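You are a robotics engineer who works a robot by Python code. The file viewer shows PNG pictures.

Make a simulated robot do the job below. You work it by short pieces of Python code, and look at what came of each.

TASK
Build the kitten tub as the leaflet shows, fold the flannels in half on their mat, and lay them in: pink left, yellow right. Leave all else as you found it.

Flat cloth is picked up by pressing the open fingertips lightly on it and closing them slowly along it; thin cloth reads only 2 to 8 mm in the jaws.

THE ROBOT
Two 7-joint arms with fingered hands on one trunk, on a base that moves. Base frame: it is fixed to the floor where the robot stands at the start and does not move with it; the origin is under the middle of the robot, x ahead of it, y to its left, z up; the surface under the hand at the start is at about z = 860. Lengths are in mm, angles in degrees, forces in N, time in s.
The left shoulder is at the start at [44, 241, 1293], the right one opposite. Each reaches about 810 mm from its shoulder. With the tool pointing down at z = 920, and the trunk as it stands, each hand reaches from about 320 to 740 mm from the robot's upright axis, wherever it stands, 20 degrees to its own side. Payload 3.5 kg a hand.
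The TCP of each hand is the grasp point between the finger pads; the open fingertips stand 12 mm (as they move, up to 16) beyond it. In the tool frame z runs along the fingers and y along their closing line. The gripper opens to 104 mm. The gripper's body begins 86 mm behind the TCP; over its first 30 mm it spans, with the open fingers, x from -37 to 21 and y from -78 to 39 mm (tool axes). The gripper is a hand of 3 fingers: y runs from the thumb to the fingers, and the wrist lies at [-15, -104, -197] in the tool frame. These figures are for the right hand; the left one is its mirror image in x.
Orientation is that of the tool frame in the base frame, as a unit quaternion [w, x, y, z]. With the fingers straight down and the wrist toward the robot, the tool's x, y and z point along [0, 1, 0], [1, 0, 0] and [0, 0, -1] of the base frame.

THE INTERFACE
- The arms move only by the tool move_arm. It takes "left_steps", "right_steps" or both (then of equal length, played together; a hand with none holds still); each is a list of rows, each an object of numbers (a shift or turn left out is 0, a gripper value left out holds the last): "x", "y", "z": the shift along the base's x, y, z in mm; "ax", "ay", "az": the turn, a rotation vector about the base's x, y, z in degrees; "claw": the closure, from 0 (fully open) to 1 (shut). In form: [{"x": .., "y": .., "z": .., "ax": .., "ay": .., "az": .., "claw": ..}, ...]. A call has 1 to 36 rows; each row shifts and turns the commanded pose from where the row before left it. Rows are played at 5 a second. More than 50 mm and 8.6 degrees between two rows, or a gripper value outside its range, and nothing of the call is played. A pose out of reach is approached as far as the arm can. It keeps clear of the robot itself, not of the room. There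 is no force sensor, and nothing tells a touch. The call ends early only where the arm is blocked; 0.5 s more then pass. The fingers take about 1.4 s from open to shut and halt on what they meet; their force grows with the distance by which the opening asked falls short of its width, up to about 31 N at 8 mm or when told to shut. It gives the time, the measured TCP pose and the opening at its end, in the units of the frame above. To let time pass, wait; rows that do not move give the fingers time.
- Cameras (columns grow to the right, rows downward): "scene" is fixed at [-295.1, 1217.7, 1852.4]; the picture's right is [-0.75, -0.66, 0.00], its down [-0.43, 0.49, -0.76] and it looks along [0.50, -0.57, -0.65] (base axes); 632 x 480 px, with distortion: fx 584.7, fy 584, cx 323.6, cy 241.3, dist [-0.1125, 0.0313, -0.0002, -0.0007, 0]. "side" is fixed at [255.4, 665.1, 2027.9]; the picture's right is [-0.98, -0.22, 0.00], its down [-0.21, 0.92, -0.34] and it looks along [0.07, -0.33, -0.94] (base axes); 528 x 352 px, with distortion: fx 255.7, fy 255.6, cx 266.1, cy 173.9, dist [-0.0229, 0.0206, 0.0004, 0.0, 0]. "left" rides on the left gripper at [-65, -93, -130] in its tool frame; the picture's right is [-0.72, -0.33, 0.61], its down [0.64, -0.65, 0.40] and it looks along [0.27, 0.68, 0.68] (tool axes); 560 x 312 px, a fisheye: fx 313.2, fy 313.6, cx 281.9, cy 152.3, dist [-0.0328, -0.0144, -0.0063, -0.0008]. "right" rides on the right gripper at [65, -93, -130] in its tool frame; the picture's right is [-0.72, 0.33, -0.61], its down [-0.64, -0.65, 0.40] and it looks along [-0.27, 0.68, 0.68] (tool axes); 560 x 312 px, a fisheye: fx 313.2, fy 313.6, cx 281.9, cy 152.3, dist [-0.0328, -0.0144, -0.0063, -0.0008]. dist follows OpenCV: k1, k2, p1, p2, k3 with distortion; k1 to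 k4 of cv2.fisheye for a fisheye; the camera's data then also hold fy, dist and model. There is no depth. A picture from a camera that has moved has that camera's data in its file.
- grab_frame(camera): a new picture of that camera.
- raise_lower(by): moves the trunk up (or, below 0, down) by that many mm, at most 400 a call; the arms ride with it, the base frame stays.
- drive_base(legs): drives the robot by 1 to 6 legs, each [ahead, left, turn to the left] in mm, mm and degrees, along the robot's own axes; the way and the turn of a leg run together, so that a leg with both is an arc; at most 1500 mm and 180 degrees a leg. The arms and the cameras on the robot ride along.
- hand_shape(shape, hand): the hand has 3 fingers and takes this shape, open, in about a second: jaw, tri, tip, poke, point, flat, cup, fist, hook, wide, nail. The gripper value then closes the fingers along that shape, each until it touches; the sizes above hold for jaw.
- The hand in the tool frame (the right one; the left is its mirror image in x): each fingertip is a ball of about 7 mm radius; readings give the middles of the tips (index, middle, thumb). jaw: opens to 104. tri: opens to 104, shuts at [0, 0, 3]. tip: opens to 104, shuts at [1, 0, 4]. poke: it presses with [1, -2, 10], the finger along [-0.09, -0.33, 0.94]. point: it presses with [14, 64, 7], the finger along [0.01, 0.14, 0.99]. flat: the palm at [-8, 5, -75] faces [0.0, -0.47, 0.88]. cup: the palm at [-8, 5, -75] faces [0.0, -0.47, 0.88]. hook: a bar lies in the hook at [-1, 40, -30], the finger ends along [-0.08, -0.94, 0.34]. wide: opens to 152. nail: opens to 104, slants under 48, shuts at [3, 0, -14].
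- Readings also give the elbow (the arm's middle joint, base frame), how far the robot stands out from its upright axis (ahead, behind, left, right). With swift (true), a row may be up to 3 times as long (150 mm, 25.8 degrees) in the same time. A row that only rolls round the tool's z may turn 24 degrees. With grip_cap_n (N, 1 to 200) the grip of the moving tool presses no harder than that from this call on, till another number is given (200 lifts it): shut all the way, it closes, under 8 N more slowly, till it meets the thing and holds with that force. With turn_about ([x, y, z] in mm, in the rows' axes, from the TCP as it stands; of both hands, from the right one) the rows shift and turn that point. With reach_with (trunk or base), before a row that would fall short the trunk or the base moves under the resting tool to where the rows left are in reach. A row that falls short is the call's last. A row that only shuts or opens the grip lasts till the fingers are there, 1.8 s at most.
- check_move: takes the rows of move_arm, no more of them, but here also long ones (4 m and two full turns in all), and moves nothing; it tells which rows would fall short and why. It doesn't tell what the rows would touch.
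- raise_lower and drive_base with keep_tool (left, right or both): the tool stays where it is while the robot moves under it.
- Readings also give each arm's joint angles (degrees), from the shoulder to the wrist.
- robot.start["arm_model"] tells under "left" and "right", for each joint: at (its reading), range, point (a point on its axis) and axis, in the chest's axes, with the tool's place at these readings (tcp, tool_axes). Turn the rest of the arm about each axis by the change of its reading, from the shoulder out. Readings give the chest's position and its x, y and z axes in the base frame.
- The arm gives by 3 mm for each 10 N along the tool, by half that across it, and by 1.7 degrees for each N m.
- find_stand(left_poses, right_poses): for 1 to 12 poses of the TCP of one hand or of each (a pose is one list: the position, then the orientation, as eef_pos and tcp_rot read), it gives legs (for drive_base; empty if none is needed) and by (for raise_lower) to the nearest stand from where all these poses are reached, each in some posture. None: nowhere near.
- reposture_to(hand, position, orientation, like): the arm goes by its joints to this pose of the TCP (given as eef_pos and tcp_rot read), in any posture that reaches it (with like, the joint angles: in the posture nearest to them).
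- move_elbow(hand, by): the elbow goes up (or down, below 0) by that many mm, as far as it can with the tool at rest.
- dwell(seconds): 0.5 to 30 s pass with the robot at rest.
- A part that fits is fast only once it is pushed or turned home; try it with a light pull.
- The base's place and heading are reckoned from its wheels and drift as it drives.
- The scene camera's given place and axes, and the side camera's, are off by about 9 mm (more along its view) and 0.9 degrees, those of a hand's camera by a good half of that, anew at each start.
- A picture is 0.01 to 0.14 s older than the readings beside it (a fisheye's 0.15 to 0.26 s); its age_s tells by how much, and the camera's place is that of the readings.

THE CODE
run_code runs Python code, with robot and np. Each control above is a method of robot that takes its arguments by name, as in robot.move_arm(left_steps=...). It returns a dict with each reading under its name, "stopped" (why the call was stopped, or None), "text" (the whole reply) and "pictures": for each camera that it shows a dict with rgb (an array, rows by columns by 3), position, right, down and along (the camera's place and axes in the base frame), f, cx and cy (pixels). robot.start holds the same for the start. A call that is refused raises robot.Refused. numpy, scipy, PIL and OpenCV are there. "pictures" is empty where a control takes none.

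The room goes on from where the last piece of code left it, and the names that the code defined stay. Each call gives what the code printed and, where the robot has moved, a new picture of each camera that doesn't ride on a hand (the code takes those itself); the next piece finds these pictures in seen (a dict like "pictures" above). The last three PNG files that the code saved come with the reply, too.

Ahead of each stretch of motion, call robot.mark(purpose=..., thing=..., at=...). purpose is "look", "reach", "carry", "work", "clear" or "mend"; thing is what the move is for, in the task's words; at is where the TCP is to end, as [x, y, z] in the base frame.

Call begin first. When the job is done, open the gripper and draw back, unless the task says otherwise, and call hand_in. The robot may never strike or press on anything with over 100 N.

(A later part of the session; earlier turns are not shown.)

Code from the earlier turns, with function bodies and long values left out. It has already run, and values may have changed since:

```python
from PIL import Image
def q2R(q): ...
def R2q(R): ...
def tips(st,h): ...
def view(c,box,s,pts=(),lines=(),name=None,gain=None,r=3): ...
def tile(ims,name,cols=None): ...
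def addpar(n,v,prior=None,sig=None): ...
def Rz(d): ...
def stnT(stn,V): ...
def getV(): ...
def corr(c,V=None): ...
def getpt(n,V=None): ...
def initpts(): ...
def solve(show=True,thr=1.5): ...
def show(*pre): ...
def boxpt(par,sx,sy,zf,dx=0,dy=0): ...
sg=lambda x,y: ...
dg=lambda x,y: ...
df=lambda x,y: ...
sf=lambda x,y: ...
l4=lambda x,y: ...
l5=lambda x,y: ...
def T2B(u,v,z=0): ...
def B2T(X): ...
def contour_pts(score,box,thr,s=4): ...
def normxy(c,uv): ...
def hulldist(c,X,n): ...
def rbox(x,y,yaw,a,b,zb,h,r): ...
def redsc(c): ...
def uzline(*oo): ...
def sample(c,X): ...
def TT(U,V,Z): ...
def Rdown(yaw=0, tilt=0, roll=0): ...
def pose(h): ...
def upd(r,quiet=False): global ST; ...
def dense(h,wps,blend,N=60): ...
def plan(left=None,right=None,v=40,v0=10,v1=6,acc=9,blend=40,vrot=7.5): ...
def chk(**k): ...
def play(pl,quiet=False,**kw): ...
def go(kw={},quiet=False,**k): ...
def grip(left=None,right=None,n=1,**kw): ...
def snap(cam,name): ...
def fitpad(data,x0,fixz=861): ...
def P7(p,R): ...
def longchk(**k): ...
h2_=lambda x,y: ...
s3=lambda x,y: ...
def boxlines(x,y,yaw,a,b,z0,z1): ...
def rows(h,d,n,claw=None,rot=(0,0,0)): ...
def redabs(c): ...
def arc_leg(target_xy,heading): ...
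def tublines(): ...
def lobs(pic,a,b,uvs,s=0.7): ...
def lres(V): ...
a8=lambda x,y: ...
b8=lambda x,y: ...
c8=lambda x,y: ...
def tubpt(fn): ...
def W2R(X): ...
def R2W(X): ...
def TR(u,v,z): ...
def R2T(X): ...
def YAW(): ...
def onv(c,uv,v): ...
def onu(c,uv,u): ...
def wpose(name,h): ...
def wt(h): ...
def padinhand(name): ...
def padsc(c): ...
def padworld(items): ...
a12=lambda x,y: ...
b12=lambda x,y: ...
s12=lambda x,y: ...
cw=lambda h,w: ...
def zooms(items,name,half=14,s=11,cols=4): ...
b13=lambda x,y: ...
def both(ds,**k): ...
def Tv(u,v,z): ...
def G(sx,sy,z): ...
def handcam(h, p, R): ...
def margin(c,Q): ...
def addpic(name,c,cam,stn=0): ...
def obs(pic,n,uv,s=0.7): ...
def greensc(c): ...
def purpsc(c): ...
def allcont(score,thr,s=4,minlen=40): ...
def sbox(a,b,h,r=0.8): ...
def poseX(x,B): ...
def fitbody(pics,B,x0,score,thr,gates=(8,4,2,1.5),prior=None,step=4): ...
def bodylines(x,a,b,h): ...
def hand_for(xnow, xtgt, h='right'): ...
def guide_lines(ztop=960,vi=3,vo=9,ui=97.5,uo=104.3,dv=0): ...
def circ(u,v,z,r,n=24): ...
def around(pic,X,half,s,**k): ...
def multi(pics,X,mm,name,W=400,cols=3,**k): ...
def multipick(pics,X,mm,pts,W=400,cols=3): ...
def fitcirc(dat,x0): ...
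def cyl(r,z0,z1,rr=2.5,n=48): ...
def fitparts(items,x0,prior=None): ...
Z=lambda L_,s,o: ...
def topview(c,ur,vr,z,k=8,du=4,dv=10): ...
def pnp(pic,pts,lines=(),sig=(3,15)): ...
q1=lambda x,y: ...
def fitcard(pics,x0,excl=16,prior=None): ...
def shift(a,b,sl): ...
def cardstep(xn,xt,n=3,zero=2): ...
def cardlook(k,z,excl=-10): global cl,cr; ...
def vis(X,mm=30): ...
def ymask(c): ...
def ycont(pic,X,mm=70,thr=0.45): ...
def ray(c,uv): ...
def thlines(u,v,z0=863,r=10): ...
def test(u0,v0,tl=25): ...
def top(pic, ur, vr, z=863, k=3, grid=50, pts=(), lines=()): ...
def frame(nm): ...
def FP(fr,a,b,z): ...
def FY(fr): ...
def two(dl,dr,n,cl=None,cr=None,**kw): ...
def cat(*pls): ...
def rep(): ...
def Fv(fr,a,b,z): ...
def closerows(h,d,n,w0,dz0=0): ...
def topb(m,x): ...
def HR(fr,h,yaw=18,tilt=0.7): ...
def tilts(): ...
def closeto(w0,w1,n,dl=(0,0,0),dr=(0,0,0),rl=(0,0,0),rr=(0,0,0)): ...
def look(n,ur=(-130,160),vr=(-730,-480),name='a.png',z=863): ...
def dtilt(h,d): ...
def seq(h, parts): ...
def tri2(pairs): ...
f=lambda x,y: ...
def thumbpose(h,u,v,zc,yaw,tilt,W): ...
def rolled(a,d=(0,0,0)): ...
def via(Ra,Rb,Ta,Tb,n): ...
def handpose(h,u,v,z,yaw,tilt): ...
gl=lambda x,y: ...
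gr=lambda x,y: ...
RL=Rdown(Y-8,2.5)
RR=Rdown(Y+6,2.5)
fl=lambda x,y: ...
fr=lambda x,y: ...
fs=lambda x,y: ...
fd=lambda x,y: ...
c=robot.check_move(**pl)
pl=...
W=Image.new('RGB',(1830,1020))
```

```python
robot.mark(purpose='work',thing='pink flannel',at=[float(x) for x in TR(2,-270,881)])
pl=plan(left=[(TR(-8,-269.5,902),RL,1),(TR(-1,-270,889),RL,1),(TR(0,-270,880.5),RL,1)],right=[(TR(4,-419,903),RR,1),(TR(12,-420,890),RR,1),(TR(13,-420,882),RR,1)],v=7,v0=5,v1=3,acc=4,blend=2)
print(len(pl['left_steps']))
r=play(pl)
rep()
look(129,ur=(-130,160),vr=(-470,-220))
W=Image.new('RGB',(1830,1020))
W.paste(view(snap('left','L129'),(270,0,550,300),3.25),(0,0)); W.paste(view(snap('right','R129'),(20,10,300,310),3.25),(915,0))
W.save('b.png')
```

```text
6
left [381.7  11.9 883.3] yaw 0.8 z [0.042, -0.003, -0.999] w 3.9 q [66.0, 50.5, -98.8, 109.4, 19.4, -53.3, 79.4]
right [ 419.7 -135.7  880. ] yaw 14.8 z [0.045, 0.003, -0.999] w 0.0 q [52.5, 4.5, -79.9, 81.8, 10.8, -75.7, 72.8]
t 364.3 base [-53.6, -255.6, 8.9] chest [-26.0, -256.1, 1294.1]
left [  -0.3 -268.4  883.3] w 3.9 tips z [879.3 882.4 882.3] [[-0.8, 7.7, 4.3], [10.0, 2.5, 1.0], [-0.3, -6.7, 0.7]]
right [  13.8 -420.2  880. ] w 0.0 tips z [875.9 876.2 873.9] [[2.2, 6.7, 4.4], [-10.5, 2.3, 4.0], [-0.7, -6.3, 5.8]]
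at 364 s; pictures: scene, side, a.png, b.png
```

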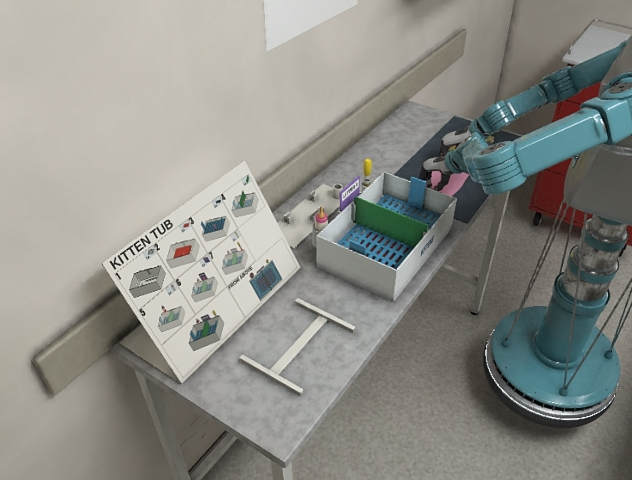

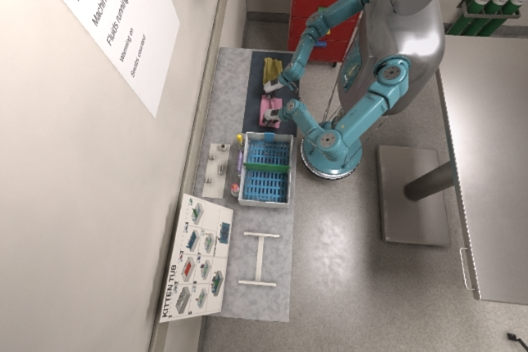

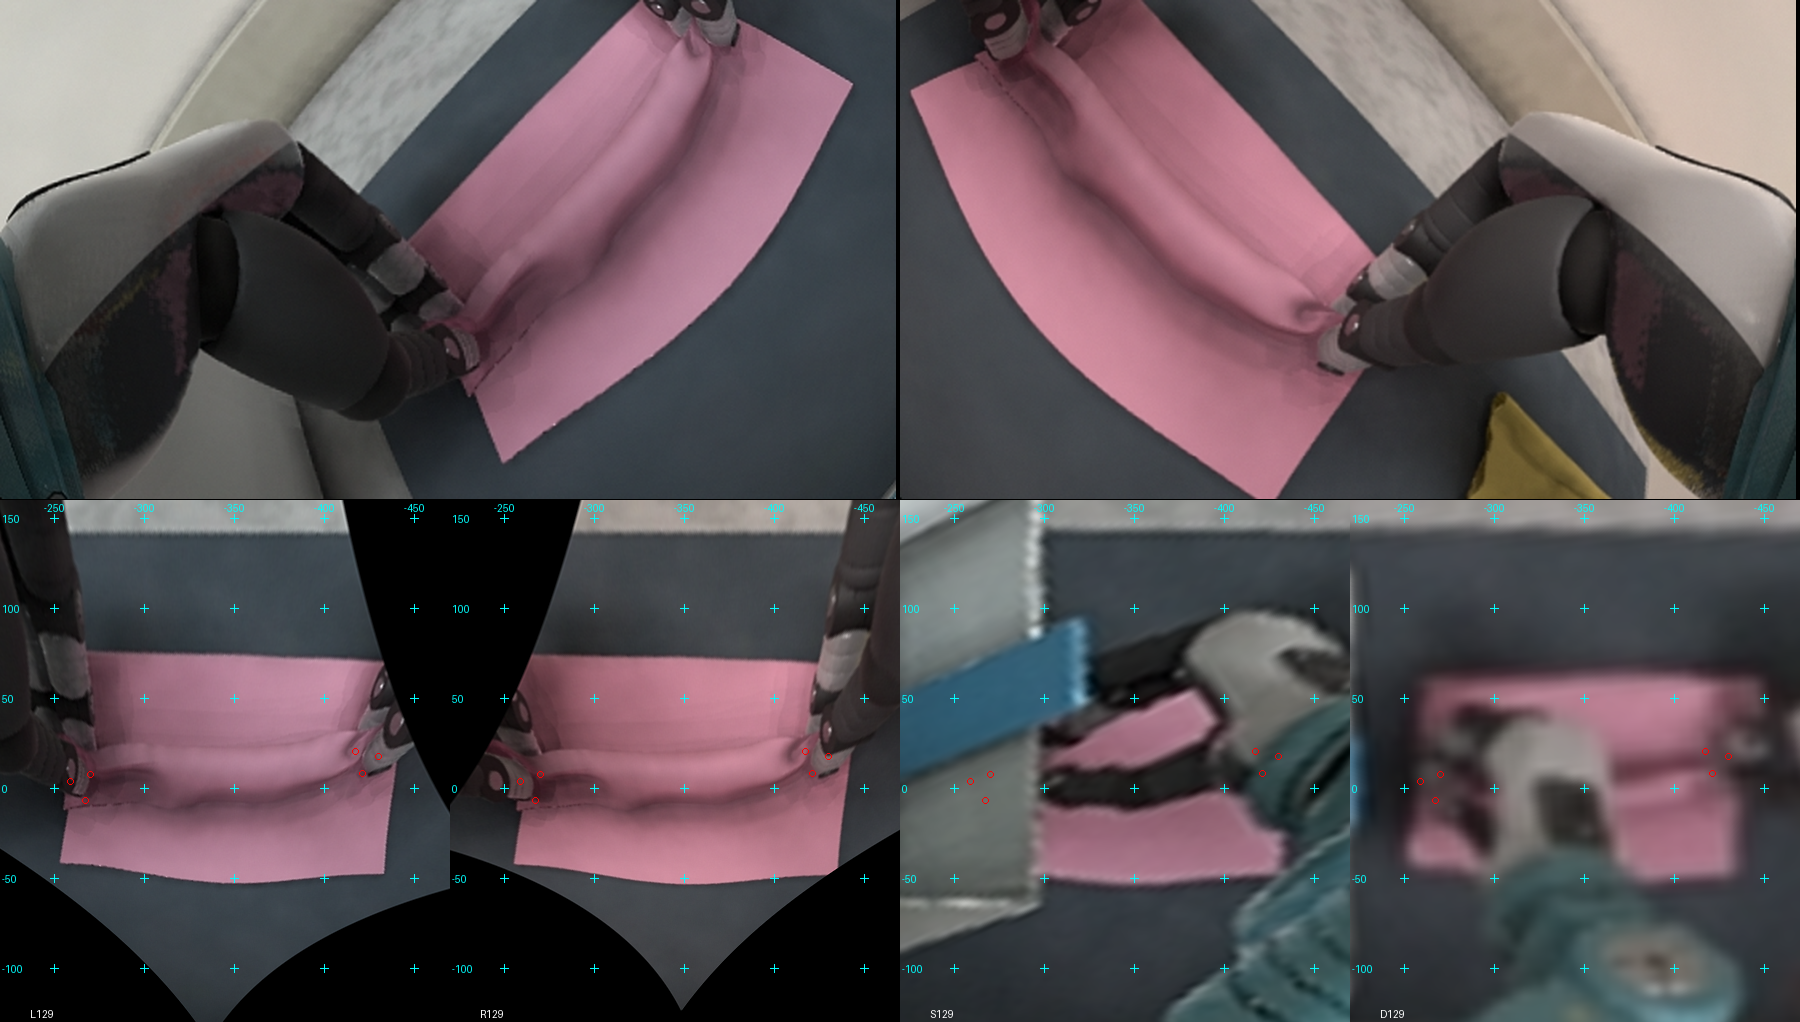

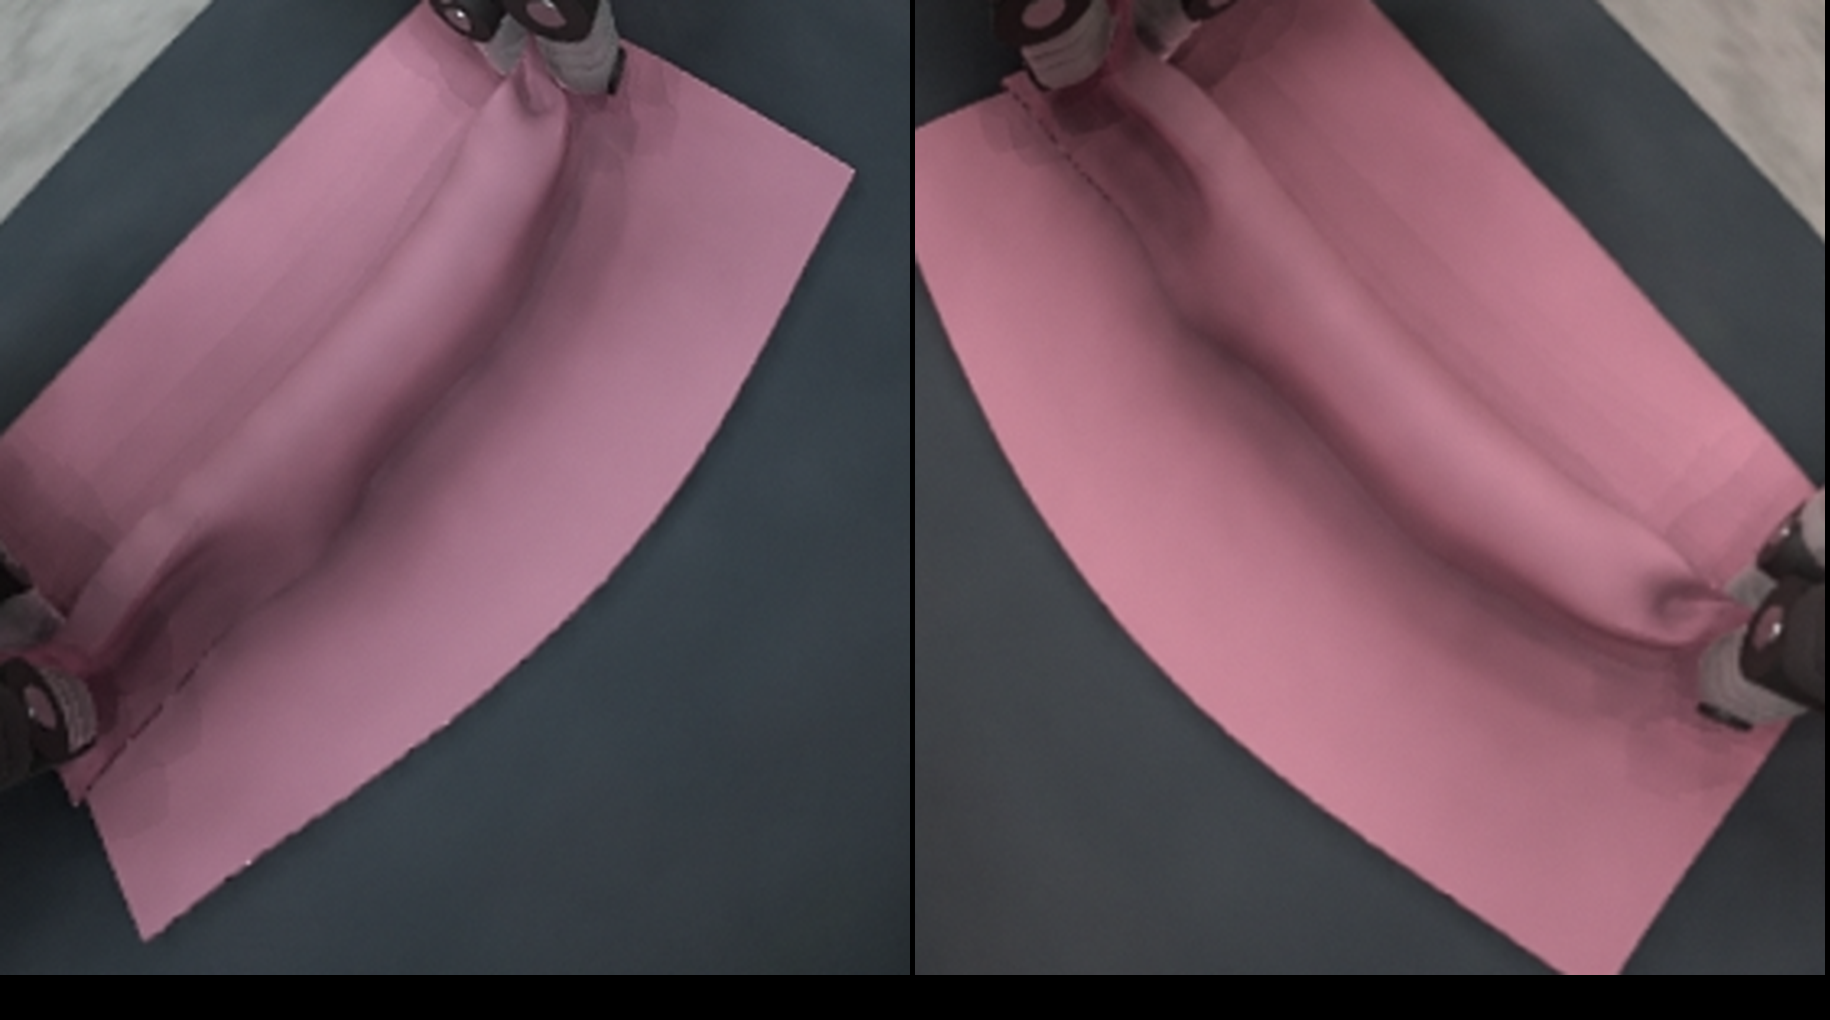

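```python
robot.mark(purpose='work',thing='pink flannel',at=[float(x) for x in TR(-15,-267,878)])
pl=dict(left_steps=seq('left',[(2,Tv(1,0,-5.5),0,0),(7,Tv(-16,0,0),34,0)]))
r=play(pl)
rep()
look(130,ur=(-130,160),vr=(-470,-220))
W=Image.new('RGB',(1830,1020))
W.paste(view(snap('left','L130'),(250,0,530,300),3.25),(0,0)); W.paste(view(snap('right','R130'),(0,0,280,300),3.25),(915,0))
W.save('b.png')
```

```text
left [365.3   8.9 876.4] yaw 0.8 z [0.042, 0.0, -0.999] w 37.6 q [65.6, 51.5, -100.6, 112.0, 16.7, -54.4, 82.2]
right [ 418.9 -137.3  880.2] yaw 14.8 z [0.042, 0.003, -0.999] w 0.0 q [53.3, 4.7, -80.9, 82.0, 11.6, -75.7, 73.7]
t 366.5 base [-53.6, -255.6, 8.9] chest [-26.8, -256.6, 1293.4]
left [ -17.  -268.8  876.4] w 37.6 tips z [874.1 873.8 871.8] [[-6.2, 23.5, 3.3], [10.8, 24.1, 3.6], [-0.4, -29.9, 3.3]]
right [  12.8 -421.6  880.2] w 0.0 tips z [876.1 876.4 874.1] [[2.2, 6.7, 4.4], [-10.5, 2.3, 4.0], [-0.7, -6.3, 5.8]]
at 367 s; pictures: scene, side, a.png, b.png
```

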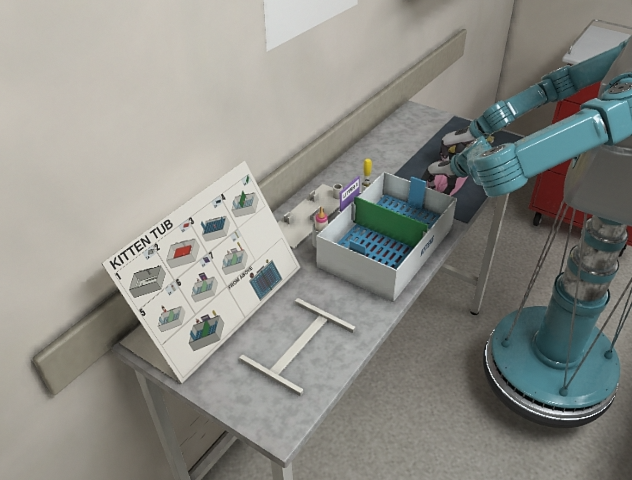

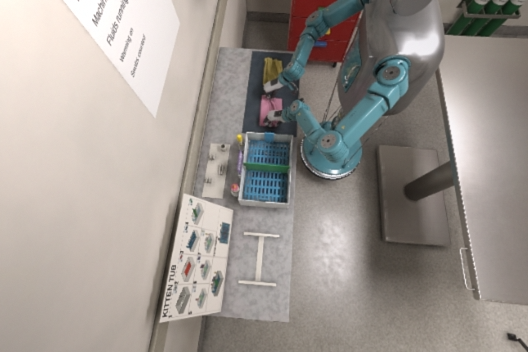

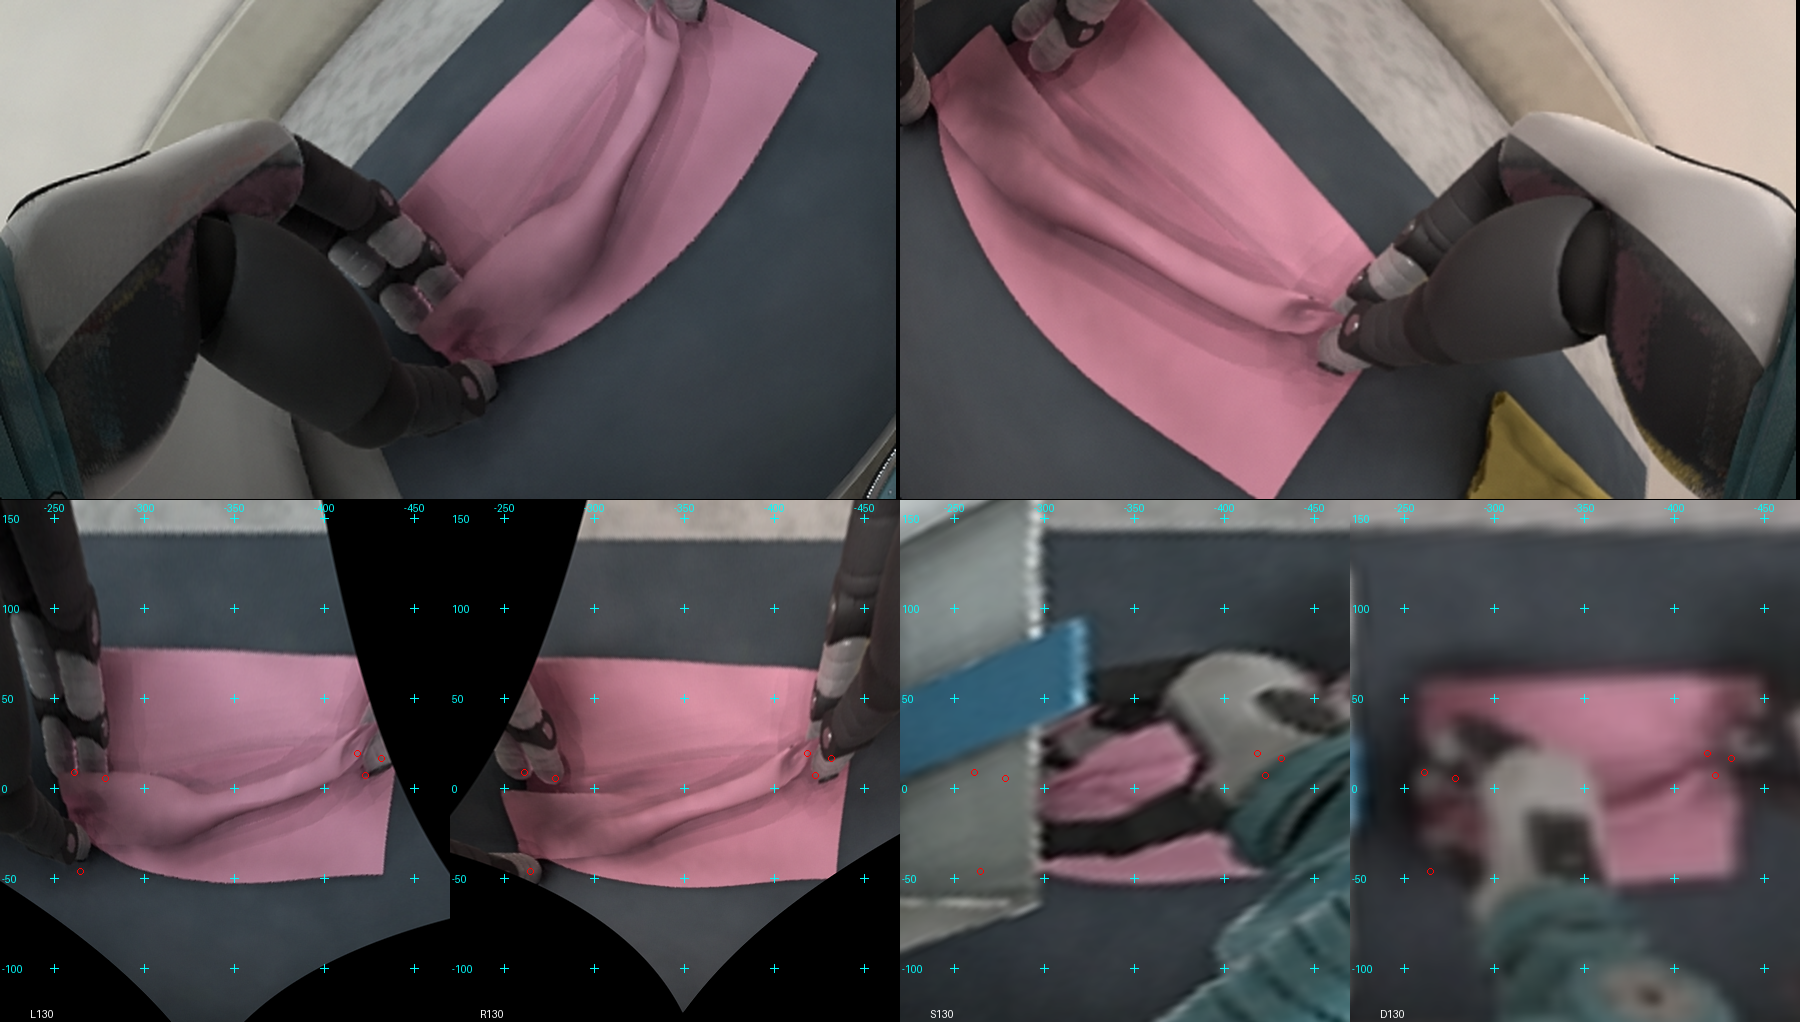

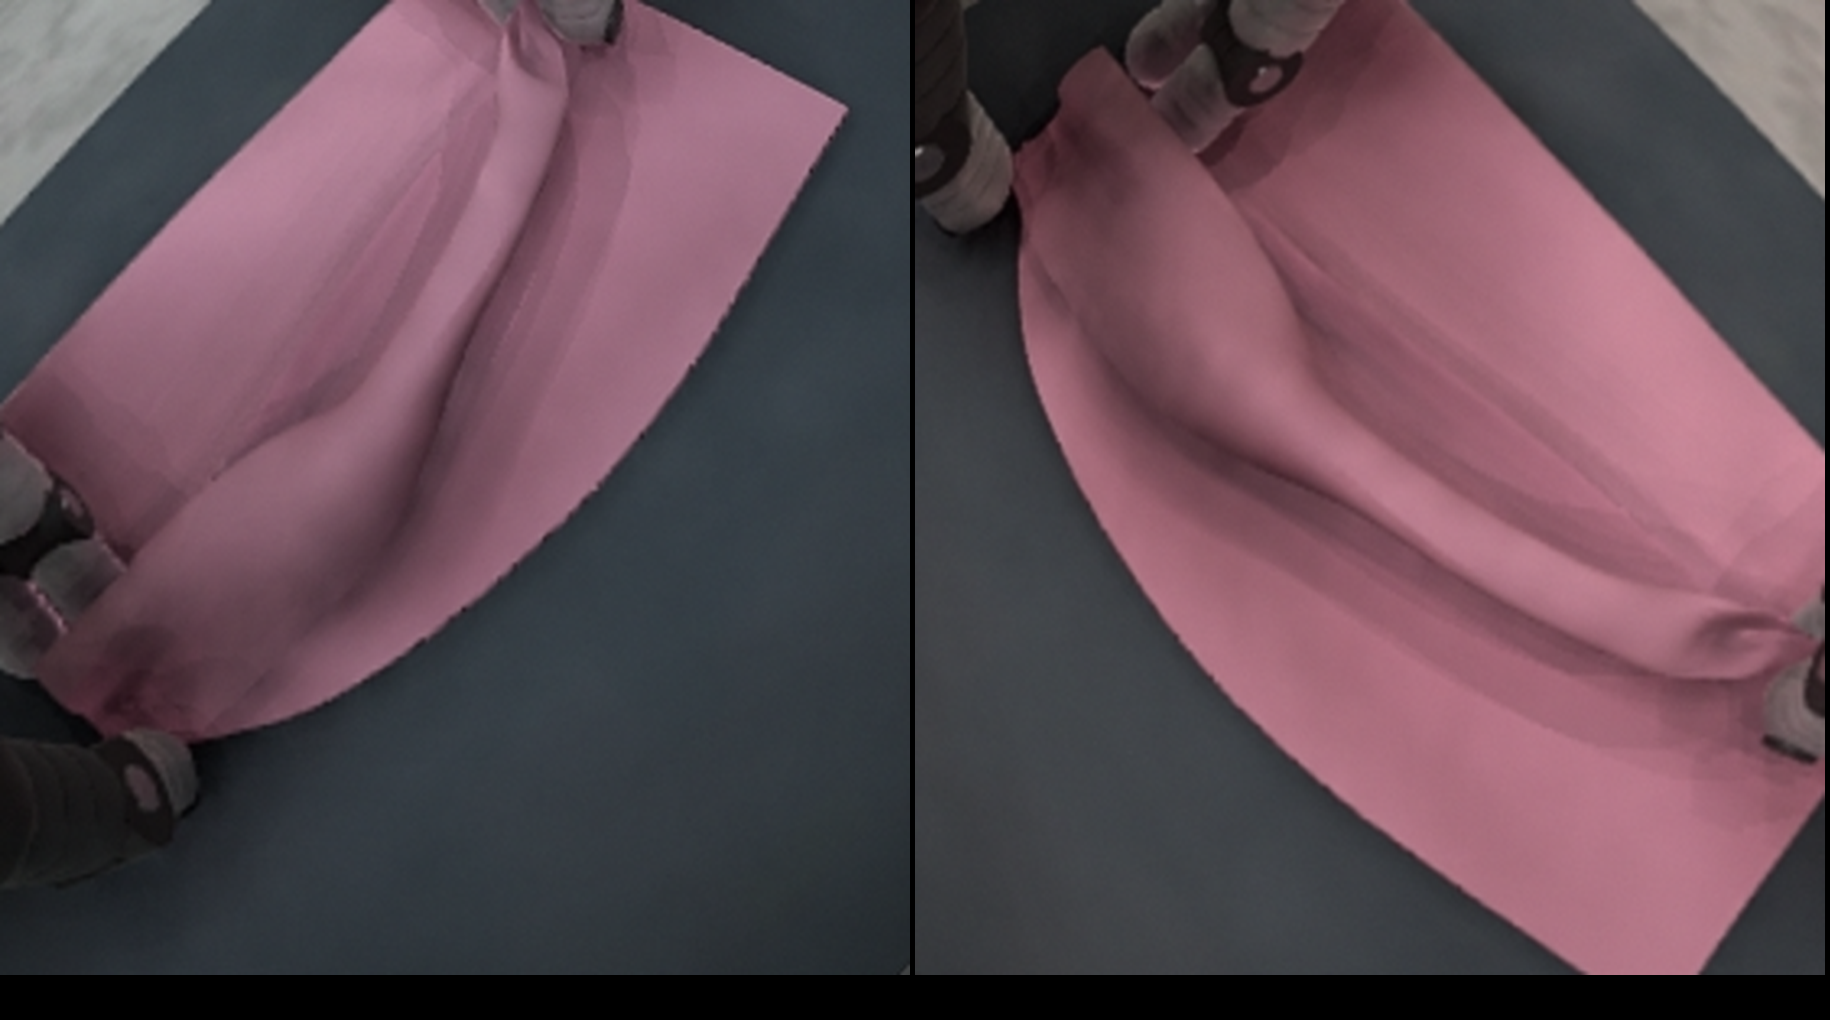

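```python
cL=snap('left','L131'); cR=snap('right','R131'); cS=snap('scene','S131'); cD=snap('side','D131')
W=Image.new('RGB',(1830,1500))
W.paste(view(cL,(235,150,345,260),8),(0,0)); W.paste(view(cR,(0,0,110,110),8),(920,0))
W.paste(view(cS,(415,150,475,205),11),(0,890)); W.paste(view(cD,(245,85,305,140),11),(920,890))
W.save('b.png')
```

```text
at 367 s; pictures: b.png
```

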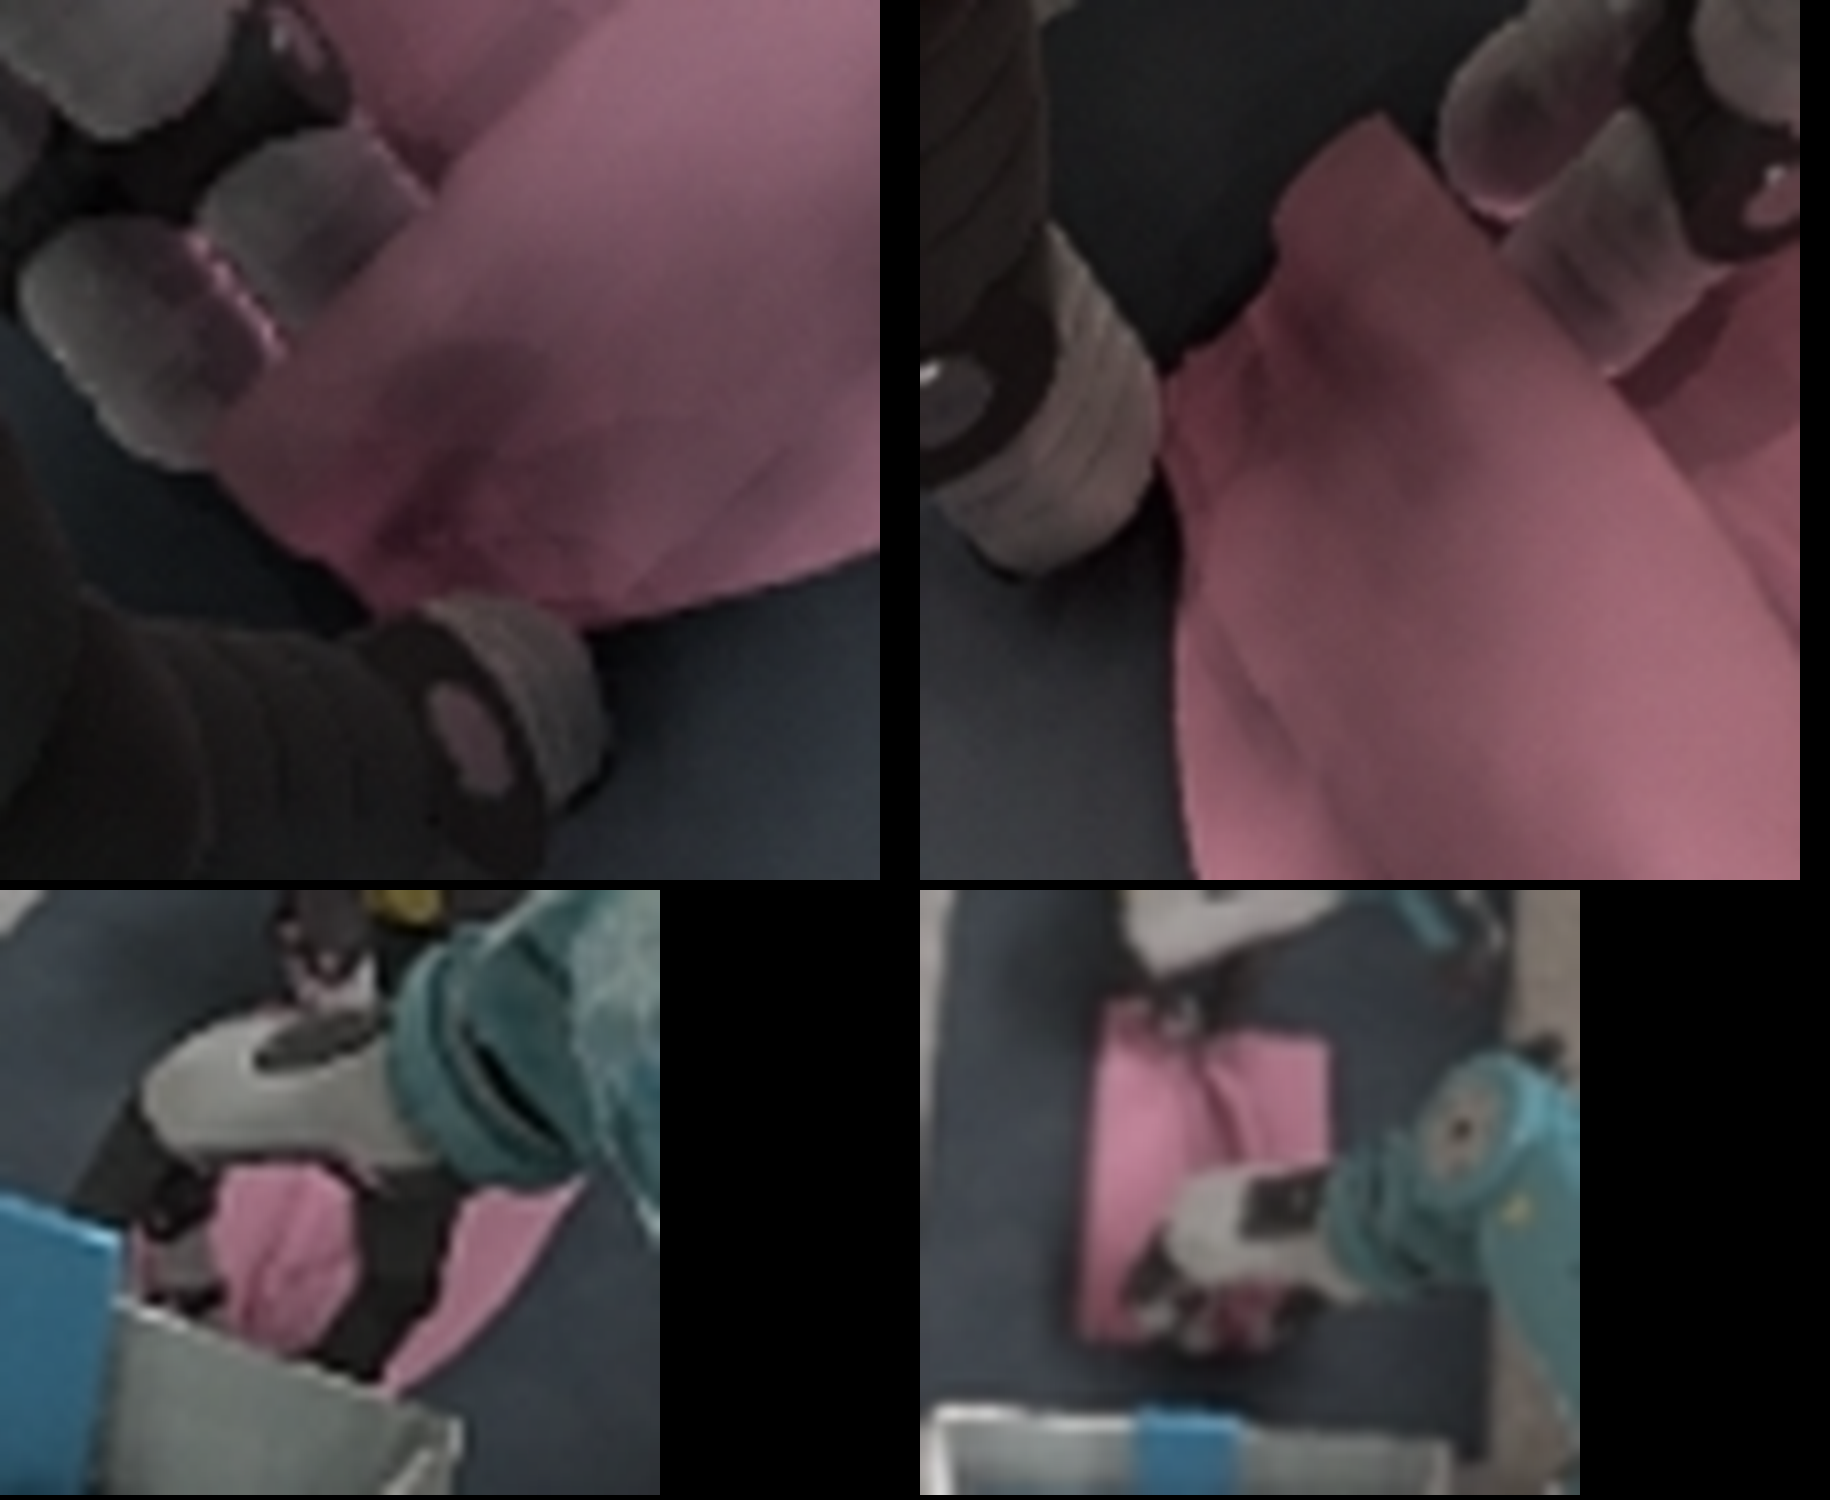

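```python
robot.mark(purpose='work',thing='pink flannel',at=[float(x) for x in TR(-2,-421,881)])
pl=dict(right_steps=seq('right',[(6,Tv(-15,-1,1),32,0)]))
r=play(pl)
rep()
look(132,ur=(-130,160),vr=(-470,-220))
W=Image.new('RGB',(1830,1020))
W.paste(view(snap('left','L132'),(250,0,530,300),3.25),(0,0)); W.paste(view(snap('right','R132'),(20,10,300,310),3.25),(915,0))
W.save('b.png')
```

```text
left [365.9   9.1 876.2] yaw 0.8 z [0.044, -0.001, -0.999] w 18.7 q [65.5, 51.4, -100.6, 112.0, 16.4, -54.4, 82.3]
right [ 405.8 -140.1  881.8] yaw 14.9 z [0.042, 0.005, -0.999] w 30.6 q [52.2, 5.6, -81.3, 85.7, 10.5, -78.2, 74.7]
t 368.6 base [-53.6, -255.6, 8.9] chest [-26.6, -256.6, 1293.4]
left [ -16.4 -268.7  876.2] w 18.7 tips z [872.  872.8 872.5] [[-5.1, 13.2, 4.8], [11.3, 14.8, 4.0], [-0.4, -18.8, 2.9]]
right [  -0.6 -422.3  881.8] w 30.6 tips z [877.6 879.  878.3] [[6.3, 22.9, 5.1], [-10.6, 22.9, 3.8], [-0.5, -22.7, 2.5]]
at 369 s; pictures: scene, side, a.png, b.png
```

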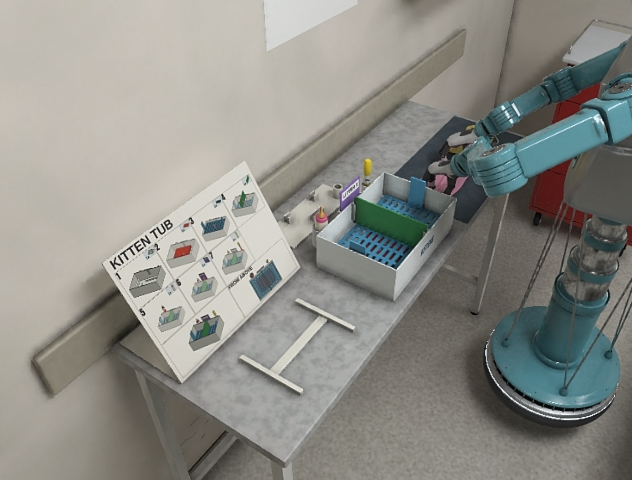

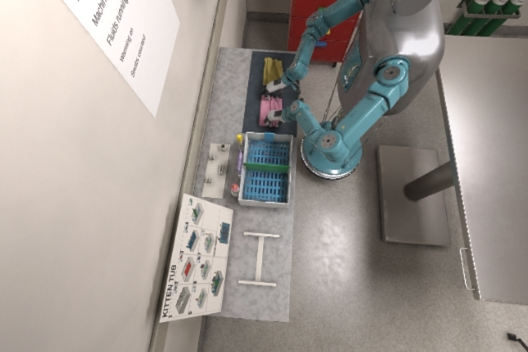

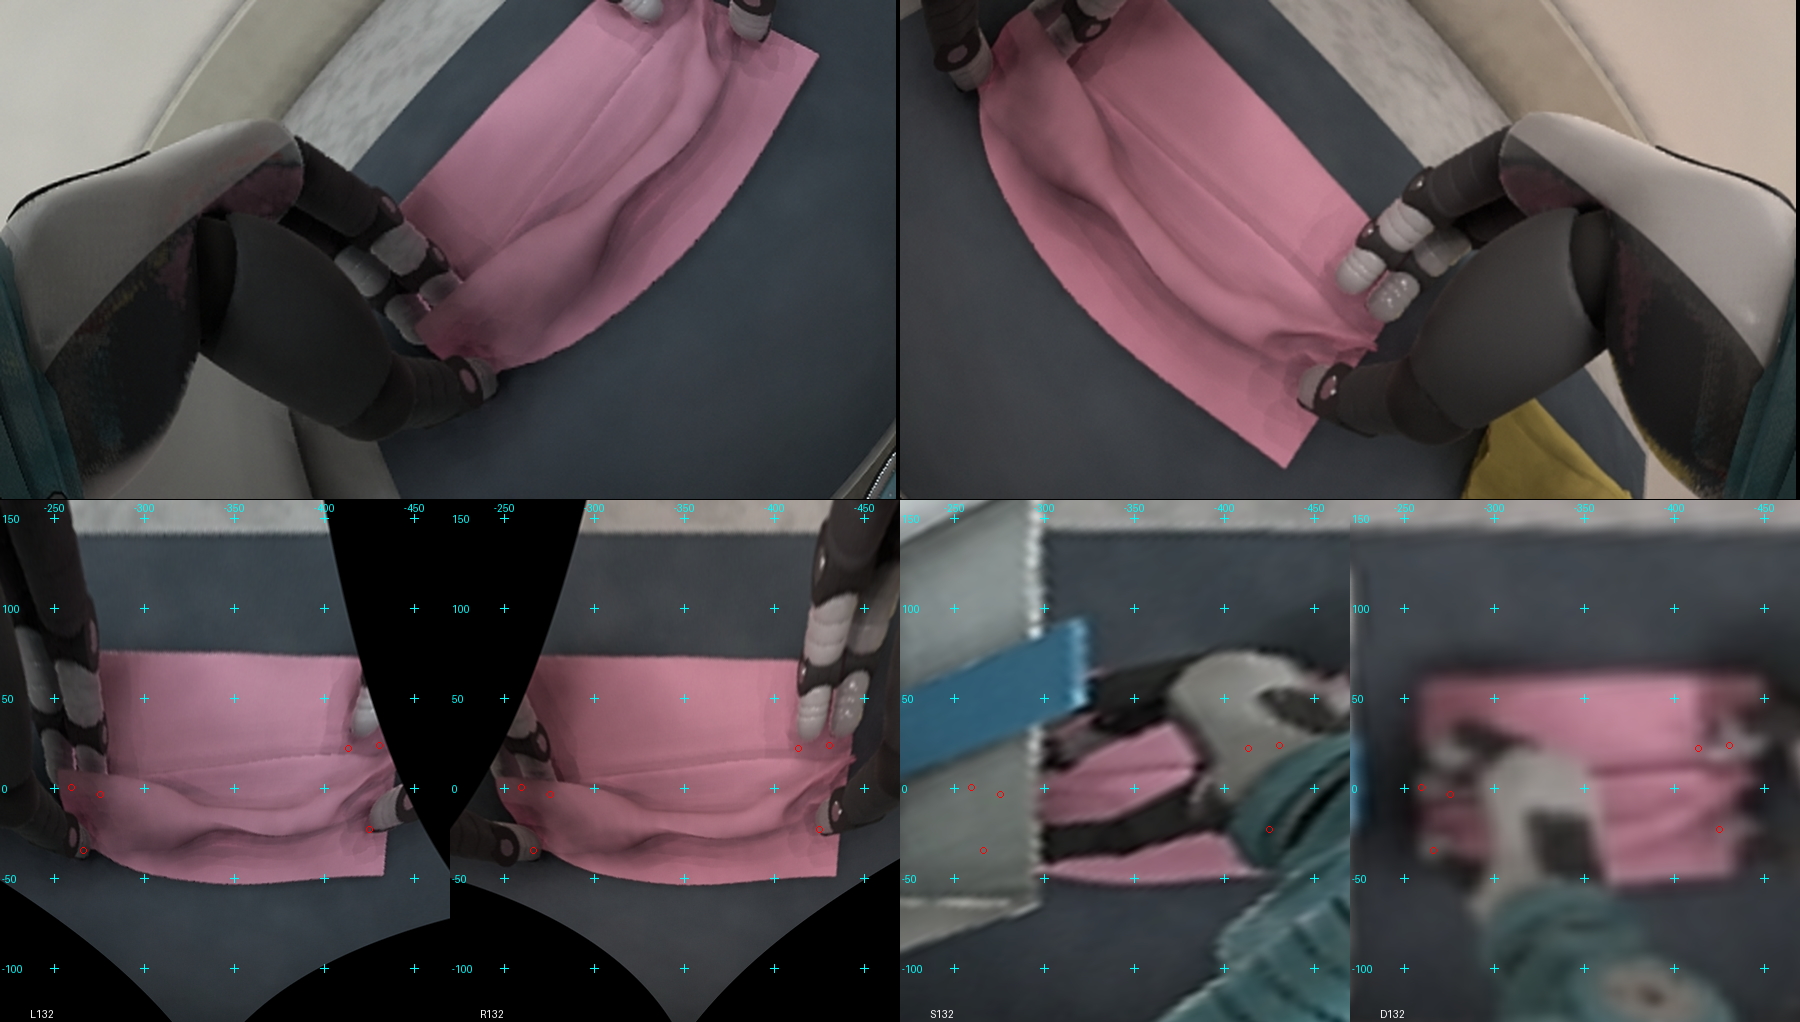

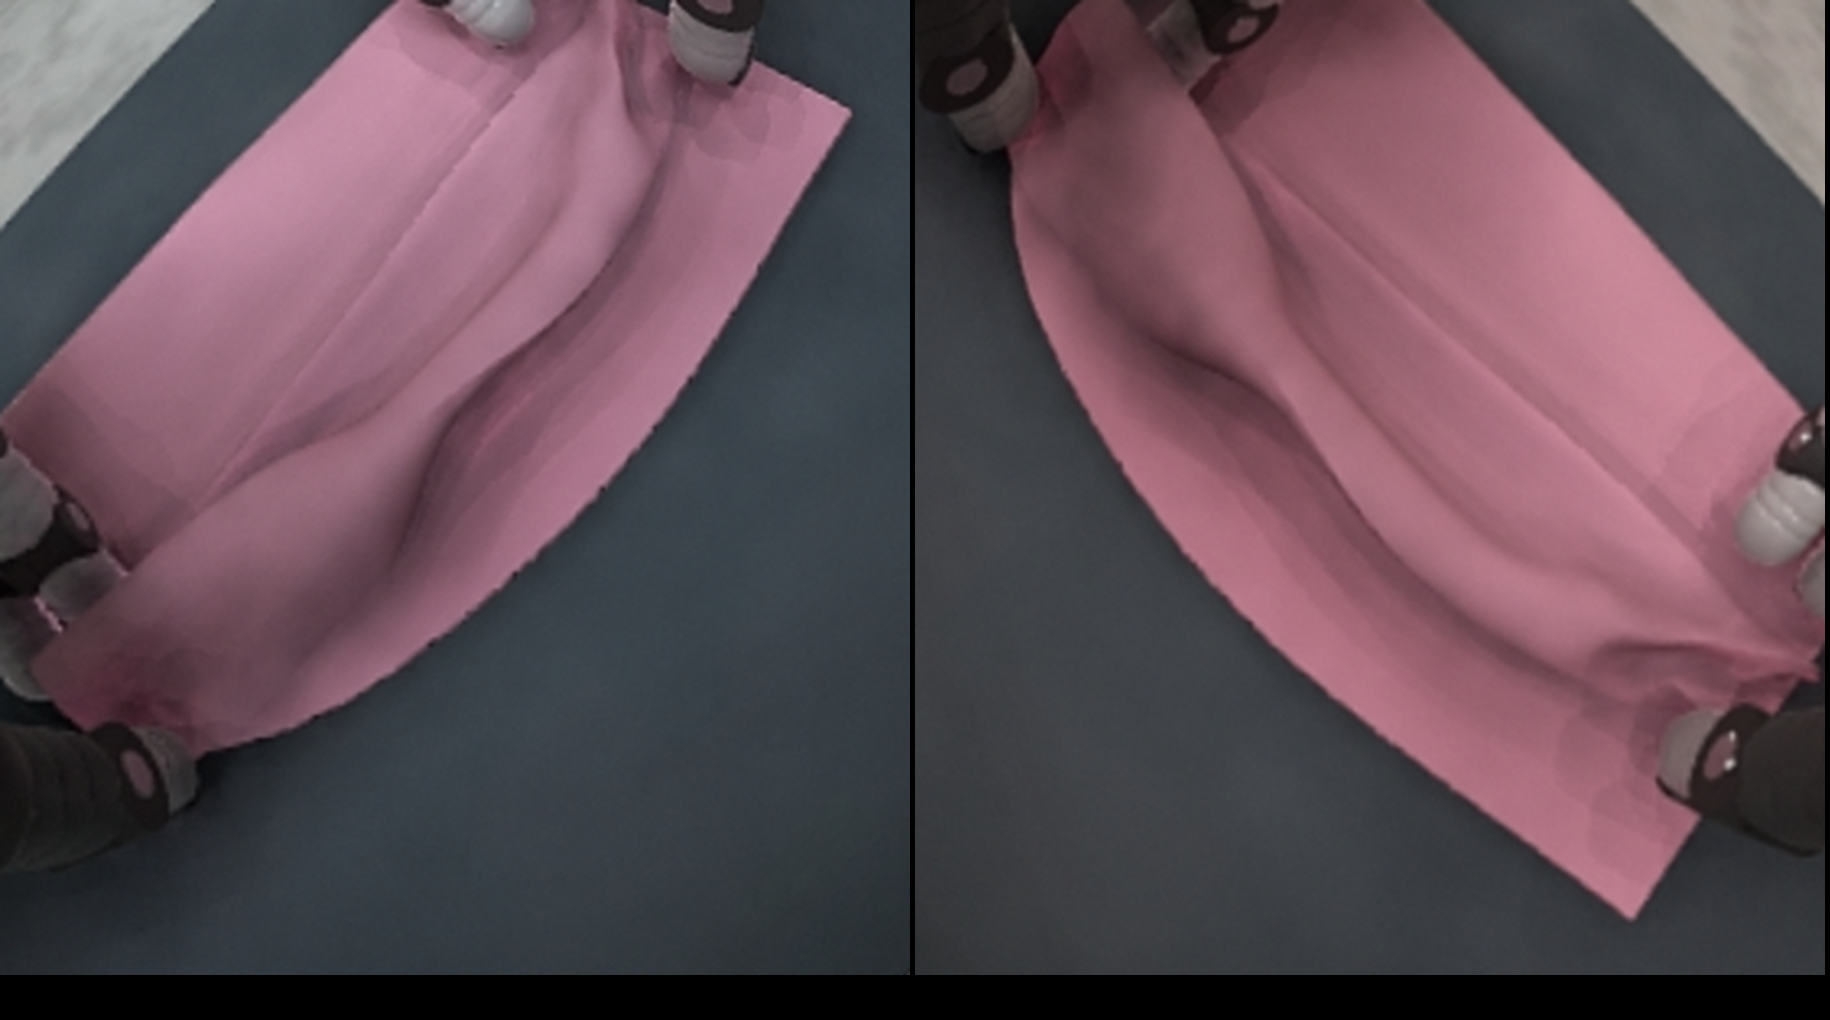

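```python
cL=snap('left','L133'); cR=snap('right','R133'); cS=snap('scene','S133'); cD=snap('side','D133')
W=Image.new('RGB',(1830,900))
W.paste(view(cL,(410,0,520,110),8),(0,0)); W.paste(view(cR,(205,175,315,285),8),(920,0))
W.save('b.png')
```

```text
at 369 s; pictures: b.png
```

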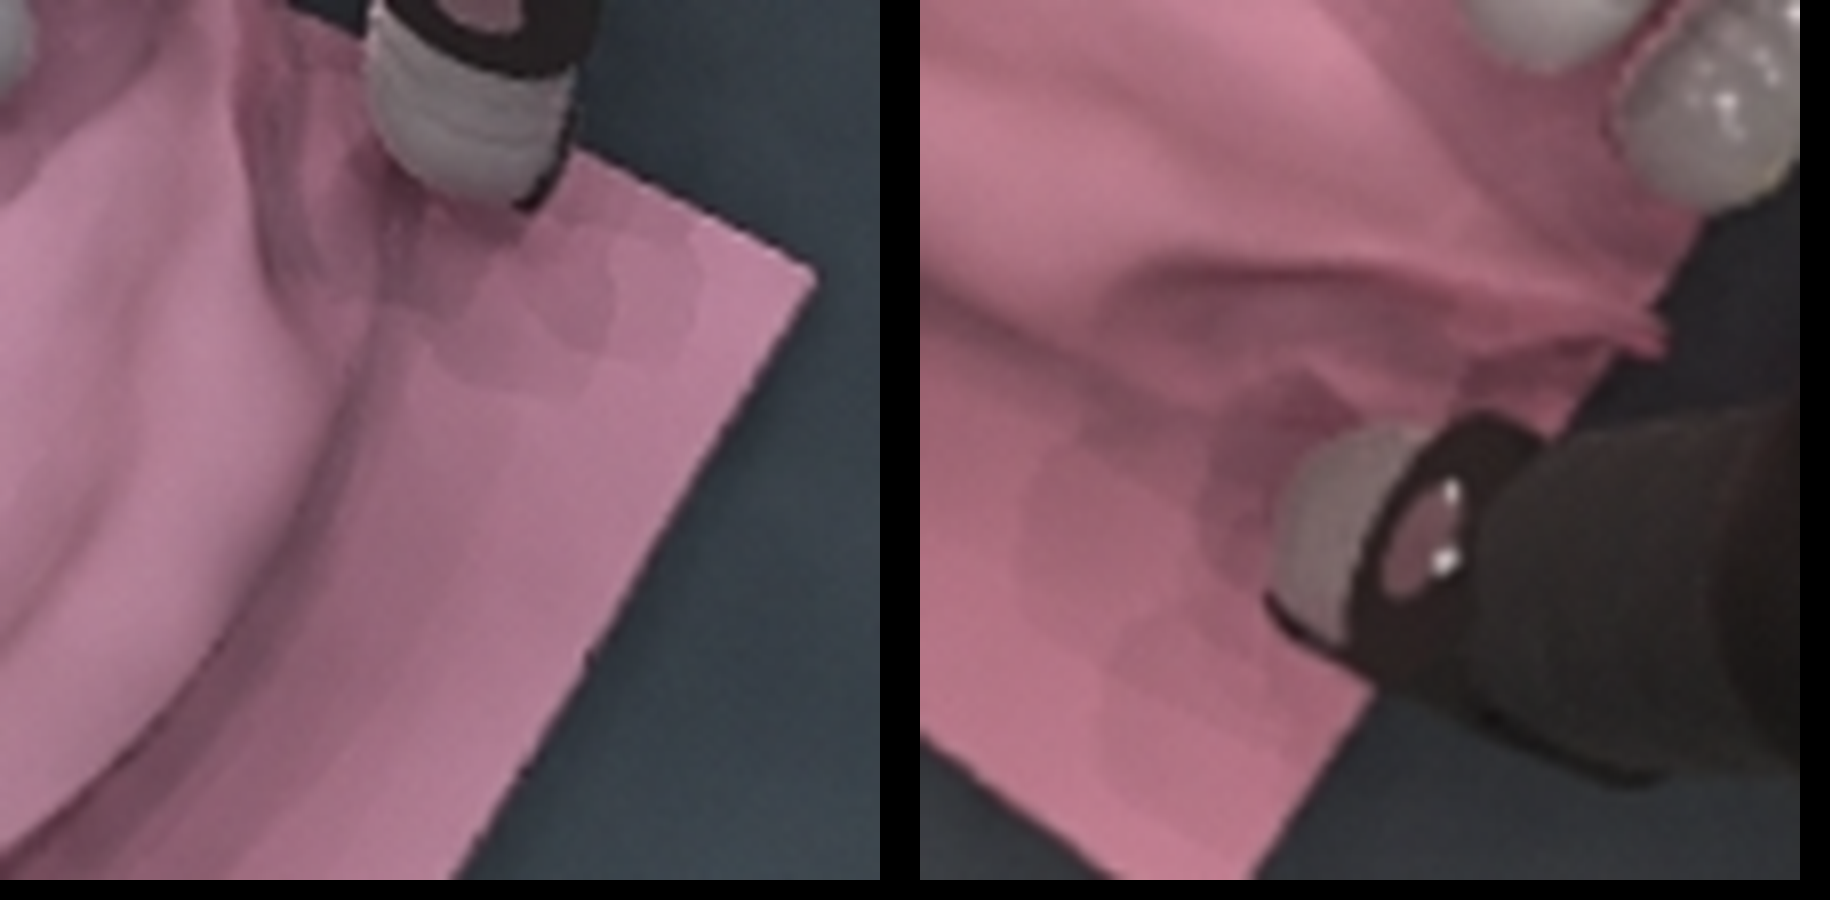

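```python
pl=dict(right_steps=seq('right',[(2,Tv(9,0,4),31,0.5),(2,Tv(4,0,-6.6),31,0)]))
r=play(pl)
rep()
a=view(snap('left','L134'),(410,0,520,110),8); b=view(snap('right','R134'),(205,175,315,285),8)
W=Image.new('RGB',(1830,900)); W.paste(a,(0,0)); W.paste(b,(920,0)); W.save('b.png')
```

```text
left [365.9   9.1 876.1] yaw 0.8 z [0.044, -0.001, -0.999] w 18.7 q [65.5, 51.4, -100.6, 112.0, 16.4, -54.4, 82.3]
right [ 418.6 -136.7  878.9] yaw 14.6 z [0.049, 0.011, -0.999] w 31.0 q [52.6, 5.1, -80.8, 82.7, 10.6, -75.8, 73.9]
t 369.9 base [-53.6, -255.6, 8.9] chest [-26.6, -256.6, 1293.4]
left [ -16.4 -268.7  876.1] w 18.7 tips z [871.9 872.7 872.4] [[-5.1, 13.2, 4.8], [11.3, 14.8, 4.0], [-0.4, -18.8, 2.9]]
right [  12.6 -421.   878.9] w 31.0 tips z [874.9 876.3 874.9] [[6.3, 22.9, 5.1], [-10.6, 22.9, 3.8], [1.2, -23.0, 2.9]]
at 370 s; pictures: scene, side, b.png
```

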